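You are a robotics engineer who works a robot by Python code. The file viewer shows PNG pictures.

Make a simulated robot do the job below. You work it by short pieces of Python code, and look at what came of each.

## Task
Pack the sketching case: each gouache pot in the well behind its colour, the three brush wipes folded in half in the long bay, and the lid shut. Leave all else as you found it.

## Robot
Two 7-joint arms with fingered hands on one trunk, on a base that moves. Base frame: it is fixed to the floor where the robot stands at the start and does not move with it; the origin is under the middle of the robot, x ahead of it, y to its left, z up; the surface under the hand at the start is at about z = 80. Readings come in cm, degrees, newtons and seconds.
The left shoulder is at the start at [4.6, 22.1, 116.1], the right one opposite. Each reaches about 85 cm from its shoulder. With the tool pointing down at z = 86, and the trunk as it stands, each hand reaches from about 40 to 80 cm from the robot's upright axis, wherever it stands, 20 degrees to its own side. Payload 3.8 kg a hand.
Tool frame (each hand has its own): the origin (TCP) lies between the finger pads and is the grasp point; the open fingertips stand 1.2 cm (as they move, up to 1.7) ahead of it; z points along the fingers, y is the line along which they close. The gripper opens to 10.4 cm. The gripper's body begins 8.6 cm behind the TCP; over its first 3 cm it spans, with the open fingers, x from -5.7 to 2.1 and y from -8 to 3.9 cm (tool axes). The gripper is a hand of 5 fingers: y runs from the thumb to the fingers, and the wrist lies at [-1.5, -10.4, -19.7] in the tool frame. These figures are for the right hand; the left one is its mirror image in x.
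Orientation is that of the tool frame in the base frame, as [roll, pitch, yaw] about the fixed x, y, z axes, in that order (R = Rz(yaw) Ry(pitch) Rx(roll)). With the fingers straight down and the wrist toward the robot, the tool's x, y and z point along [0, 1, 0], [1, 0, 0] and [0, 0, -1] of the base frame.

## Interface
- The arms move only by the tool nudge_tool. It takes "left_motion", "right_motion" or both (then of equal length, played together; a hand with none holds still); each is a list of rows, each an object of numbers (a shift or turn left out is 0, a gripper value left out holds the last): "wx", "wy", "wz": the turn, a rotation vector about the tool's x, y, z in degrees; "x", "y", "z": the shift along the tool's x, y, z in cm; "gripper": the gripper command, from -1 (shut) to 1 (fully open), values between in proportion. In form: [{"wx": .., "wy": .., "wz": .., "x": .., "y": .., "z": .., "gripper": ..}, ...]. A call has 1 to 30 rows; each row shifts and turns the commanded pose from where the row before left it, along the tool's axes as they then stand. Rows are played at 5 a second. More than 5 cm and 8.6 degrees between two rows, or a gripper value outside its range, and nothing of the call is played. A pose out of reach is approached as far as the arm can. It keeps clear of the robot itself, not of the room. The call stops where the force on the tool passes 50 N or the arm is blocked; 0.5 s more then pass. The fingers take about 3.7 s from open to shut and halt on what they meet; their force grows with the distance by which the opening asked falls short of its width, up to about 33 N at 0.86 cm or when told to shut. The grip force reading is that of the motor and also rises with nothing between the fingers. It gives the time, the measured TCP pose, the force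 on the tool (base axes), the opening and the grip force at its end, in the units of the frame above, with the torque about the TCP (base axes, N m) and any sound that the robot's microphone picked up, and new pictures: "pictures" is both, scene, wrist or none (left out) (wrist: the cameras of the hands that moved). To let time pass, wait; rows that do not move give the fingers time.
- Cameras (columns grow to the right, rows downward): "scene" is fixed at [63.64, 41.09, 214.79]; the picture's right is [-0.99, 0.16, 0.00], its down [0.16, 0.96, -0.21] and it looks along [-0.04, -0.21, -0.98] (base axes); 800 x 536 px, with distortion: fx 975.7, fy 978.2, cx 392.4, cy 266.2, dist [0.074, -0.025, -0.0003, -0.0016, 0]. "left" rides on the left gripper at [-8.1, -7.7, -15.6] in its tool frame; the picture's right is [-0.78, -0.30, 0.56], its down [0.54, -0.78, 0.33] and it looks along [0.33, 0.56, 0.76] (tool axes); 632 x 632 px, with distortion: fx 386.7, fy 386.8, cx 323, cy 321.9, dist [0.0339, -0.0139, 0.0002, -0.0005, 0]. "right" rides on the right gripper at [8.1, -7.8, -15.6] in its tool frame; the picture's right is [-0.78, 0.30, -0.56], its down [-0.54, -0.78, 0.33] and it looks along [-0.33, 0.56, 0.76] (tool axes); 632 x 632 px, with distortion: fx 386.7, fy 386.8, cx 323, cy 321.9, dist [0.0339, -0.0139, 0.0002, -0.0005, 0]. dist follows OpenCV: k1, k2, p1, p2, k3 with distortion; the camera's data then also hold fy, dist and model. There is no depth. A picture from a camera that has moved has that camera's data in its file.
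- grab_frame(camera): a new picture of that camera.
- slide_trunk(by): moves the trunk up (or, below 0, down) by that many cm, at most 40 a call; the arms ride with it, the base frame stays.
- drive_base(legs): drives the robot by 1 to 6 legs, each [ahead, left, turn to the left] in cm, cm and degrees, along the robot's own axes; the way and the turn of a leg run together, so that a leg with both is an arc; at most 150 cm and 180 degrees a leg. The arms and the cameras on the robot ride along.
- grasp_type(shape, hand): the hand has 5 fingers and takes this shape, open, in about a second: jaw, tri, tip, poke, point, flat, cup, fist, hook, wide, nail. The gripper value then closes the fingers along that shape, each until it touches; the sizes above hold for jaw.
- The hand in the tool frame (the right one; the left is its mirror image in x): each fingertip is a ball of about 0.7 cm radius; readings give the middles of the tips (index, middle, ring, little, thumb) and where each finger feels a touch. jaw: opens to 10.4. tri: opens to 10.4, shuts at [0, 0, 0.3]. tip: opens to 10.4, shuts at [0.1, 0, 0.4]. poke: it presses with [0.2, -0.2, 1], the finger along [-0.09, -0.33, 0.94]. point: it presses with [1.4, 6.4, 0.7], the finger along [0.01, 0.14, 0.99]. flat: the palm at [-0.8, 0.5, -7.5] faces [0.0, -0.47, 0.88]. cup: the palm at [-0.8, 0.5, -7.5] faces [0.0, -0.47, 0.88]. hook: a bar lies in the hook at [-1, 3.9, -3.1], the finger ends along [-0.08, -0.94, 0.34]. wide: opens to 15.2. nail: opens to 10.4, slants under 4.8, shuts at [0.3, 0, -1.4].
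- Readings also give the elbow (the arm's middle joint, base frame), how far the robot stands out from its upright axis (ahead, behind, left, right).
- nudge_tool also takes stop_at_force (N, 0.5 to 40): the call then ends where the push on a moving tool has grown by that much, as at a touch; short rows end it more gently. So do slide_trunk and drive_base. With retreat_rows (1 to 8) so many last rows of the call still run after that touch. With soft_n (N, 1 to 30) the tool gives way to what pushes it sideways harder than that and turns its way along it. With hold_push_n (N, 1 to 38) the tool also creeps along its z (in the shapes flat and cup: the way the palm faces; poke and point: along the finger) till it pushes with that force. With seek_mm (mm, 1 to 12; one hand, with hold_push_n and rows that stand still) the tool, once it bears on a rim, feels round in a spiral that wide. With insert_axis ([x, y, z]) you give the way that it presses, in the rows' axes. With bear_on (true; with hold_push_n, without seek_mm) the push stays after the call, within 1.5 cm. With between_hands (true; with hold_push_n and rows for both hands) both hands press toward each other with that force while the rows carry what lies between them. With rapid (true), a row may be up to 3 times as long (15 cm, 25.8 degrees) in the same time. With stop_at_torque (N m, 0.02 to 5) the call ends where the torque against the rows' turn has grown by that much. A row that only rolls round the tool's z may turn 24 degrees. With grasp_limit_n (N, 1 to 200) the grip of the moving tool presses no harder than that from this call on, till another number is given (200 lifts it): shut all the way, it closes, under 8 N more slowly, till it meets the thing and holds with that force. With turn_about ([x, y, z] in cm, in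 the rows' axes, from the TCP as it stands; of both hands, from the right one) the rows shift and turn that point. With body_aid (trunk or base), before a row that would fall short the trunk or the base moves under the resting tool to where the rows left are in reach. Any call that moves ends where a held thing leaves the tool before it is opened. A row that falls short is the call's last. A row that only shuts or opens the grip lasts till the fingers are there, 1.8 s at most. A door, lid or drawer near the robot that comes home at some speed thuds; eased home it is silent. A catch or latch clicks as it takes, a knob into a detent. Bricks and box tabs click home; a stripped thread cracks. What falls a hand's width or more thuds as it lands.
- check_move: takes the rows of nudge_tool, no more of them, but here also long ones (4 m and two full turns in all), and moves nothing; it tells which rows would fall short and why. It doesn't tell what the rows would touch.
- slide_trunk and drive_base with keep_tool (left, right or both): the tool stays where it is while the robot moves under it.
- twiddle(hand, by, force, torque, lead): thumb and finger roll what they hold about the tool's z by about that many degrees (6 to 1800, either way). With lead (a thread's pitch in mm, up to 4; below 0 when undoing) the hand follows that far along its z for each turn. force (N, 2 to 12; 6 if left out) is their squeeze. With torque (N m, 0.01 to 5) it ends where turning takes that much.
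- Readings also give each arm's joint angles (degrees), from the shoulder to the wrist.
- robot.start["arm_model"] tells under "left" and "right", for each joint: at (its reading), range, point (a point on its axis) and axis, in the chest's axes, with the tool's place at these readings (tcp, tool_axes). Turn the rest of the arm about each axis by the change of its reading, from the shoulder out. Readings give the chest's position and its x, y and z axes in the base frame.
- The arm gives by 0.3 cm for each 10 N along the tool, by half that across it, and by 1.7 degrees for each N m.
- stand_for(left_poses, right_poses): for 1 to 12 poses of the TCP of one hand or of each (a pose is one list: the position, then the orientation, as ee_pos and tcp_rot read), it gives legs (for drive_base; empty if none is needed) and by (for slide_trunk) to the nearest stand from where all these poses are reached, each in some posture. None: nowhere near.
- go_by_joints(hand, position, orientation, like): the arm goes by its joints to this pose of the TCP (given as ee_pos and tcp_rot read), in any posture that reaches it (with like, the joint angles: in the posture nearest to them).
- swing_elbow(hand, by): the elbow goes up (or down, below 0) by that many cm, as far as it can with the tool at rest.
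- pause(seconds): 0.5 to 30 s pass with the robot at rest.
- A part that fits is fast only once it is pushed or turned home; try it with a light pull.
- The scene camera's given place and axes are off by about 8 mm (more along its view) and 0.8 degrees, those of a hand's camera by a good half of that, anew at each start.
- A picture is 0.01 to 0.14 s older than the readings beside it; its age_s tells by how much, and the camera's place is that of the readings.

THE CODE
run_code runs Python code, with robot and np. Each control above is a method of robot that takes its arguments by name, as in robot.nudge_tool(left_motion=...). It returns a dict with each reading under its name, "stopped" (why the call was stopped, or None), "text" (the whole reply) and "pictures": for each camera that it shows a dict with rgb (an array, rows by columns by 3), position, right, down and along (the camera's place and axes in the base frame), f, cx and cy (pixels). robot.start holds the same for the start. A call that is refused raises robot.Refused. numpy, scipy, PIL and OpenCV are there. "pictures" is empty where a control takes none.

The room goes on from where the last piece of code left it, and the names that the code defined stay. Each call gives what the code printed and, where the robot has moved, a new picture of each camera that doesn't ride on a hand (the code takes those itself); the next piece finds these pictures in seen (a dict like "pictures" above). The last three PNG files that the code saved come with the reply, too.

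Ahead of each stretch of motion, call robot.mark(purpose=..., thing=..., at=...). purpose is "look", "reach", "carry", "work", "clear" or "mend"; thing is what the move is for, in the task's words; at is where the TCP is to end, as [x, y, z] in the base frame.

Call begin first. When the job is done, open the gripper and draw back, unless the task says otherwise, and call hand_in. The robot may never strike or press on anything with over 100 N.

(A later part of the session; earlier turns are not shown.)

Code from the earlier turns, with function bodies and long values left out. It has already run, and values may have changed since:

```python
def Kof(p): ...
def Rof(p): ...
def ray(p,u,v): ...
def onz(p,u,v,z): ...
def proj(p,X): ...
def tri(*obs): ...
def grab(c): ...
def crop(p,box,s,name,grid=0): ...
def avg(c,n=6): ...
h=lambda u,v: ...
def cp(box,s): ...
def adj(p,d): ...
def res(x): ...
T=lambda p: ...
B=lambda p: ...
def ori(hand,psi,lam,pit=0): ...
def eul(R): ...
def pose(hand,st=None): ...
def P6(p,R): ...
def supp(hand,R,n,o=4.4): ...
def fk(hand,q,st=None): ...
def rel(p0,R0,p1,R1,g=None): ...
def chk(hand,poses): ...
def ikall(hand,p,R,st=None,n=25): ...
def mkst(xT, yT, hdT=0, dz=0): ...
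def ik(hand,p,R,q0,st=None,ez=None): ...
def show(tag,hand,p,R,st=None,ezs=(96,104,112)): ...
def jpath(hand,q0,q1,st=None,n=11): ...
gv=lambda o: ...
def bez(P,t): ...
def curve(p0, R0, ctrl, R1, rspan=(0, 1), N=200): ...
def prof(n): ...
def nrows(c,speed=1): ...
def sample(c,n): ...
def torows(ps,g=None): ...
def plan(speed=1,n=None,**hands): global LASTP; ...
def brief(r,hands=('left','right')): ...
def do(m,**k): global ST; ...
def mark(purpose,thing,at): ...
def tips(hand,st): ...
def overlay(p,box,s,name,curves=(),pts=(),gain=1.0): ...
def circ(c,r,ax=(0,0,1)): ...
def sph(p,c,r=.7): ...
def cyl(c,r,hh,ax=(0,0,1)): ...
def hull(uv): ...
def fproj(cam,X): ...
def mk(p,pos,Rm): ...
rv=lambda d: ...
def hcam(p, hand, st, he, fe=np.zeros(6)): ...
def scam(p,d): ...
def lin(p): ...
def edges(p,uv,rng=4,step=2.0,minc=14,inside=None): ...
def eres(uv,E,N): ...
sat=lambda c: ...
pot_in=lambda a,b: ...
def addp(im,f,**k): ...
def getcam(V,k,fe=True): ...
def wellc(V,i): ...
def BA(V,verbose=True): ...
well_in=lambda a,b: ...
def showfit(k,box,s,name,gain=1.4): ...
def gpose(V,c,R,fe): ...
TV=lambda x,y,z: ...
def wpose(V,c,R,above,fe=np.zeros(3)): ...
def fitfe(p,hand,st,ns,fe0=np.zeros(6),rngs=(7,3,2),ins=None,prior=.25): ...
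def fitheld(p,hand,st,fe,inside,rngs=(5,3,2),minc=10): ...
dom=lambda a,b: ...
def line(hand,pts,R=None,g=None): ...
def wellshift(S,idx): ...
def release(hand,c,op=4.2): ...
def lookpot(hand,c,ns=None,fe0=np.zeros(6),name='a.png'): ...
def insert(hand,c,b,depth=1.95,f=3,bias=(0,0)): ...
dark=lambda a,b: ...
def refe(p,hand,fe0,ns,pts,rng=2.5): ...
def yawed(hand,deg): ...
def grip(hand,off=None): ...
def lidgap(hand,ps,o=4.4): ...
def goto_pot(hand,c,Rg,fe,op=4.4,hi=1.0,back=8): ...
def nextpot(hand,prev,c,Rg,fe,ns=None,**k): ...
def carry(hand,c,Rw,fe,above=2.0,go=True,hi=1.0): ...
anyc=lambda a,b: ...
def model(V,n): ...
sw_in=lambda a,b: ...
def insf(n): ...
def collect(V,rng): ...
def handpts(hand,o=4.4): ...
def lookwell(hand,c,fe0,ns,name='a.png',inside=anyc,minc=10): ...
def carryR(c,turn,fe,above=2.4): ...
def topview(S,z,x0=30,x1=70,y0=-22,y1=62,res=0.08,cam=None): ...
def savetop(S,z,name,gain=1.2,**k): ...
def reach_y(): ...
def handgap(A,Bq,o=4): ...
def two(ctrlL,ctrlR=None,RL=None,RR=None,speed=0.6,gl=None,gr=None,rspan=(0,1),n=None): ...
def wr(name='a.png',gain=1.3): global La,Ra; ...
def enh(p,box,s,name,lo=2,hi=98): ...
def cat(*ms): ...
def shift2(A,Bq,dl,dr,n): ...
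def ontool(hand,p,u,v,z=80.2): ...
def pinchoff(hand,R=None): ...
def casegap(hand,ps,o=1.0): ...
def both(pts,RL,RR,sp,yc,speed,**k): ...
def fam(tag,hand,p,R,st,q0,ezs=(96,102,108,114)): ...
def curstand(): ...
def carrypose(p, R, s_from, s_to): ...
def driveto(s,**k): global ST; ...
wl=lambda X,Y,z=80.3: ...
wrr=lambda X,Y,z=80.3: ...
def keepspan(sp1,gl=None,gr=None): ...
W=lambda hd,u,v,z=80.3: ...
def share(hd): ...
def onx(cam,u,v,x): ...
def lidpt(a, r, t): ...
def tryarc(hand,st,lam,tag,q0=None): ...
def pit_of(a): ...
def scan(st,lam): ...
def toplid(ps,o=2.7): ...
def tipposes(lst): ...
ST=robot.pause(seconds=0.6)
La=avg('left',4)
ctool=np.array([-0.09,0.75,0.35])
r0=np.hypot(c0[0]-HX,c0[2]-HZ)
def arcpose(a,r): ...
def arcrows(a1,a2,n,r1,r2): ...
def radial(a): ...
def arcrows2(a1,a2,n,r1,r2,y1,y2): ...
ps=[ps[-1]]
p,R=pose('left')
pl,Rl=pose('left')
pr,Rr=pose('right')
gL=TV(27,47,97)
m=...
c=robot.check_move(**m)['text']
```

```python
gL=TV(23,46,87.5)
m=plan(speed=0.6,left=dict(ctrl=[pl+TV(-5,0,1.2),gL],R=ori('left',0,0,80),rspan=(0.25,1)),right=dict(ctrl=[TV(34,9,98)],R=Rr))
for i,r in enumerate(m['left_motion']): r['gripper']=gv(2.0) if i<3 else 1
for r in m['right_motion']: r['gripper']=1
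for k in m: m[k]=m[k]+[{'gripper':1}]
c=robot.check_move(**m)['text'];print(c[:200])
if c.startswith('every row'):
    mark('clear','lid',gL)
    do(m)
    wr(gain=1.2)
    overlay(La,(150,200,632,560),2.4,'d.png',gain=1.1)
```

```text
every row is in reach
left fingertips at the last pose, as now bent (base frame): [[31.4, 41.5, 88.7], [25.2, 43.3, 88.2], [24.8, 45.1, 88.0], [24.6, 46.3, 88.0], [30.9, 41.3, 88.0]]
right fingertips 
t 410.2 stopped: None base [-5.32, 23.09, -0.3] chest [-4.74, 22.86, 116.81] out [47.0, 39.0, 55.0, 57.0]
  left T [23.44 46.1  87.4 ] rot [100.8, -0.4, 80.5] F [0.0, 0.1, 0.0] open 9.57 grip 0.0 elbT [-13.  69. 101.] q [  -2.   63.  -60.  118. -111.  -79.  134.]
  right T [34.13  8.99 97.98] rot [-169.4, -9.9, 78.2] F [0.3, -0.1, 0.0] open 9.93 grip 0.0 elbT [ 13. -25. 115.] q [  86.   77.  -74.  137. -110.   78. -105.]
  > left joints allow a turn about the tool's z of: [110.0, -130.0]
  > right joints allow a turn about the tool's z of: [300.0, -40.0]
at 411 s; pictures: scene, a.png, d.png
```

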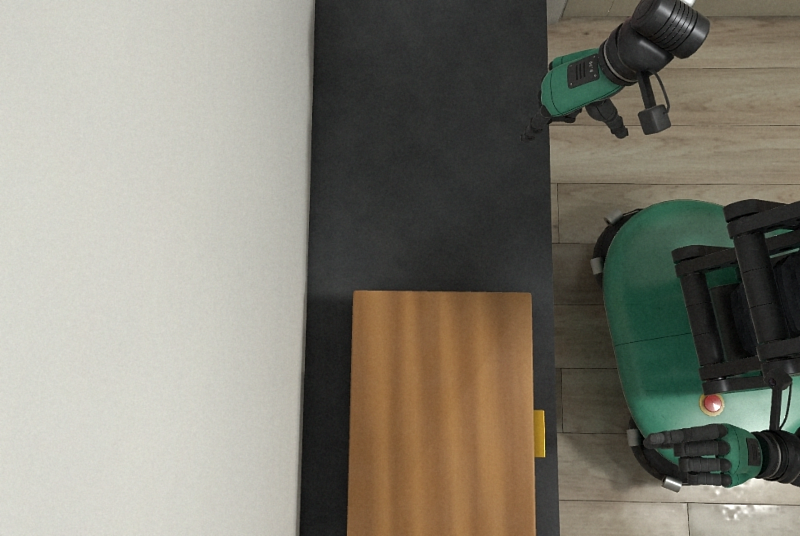

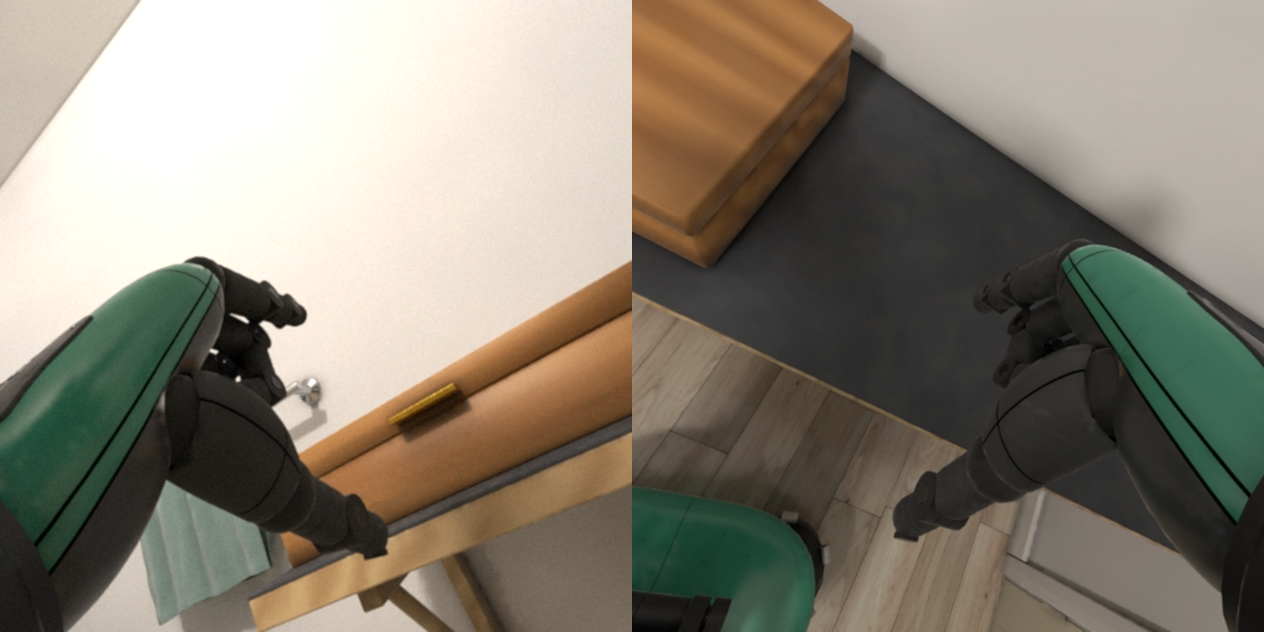

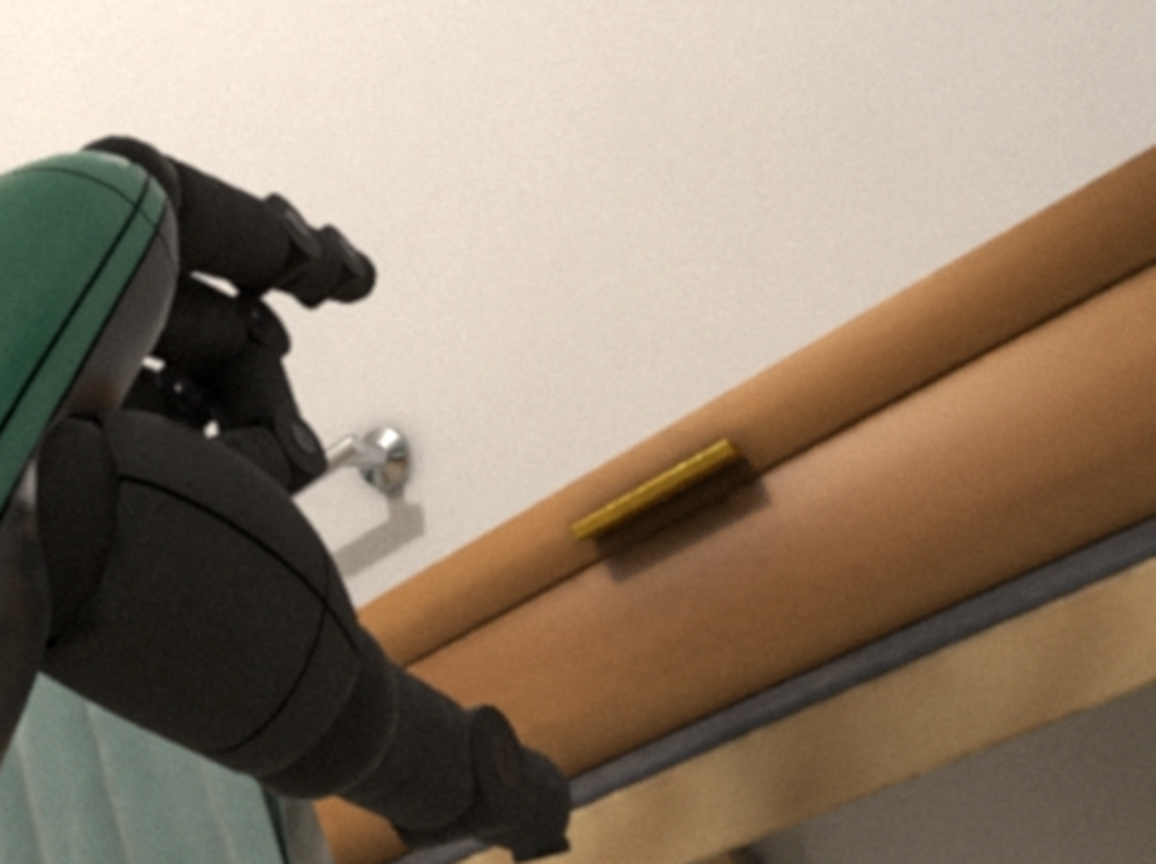

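Request:
hand_in()

```text
Handed in.
```

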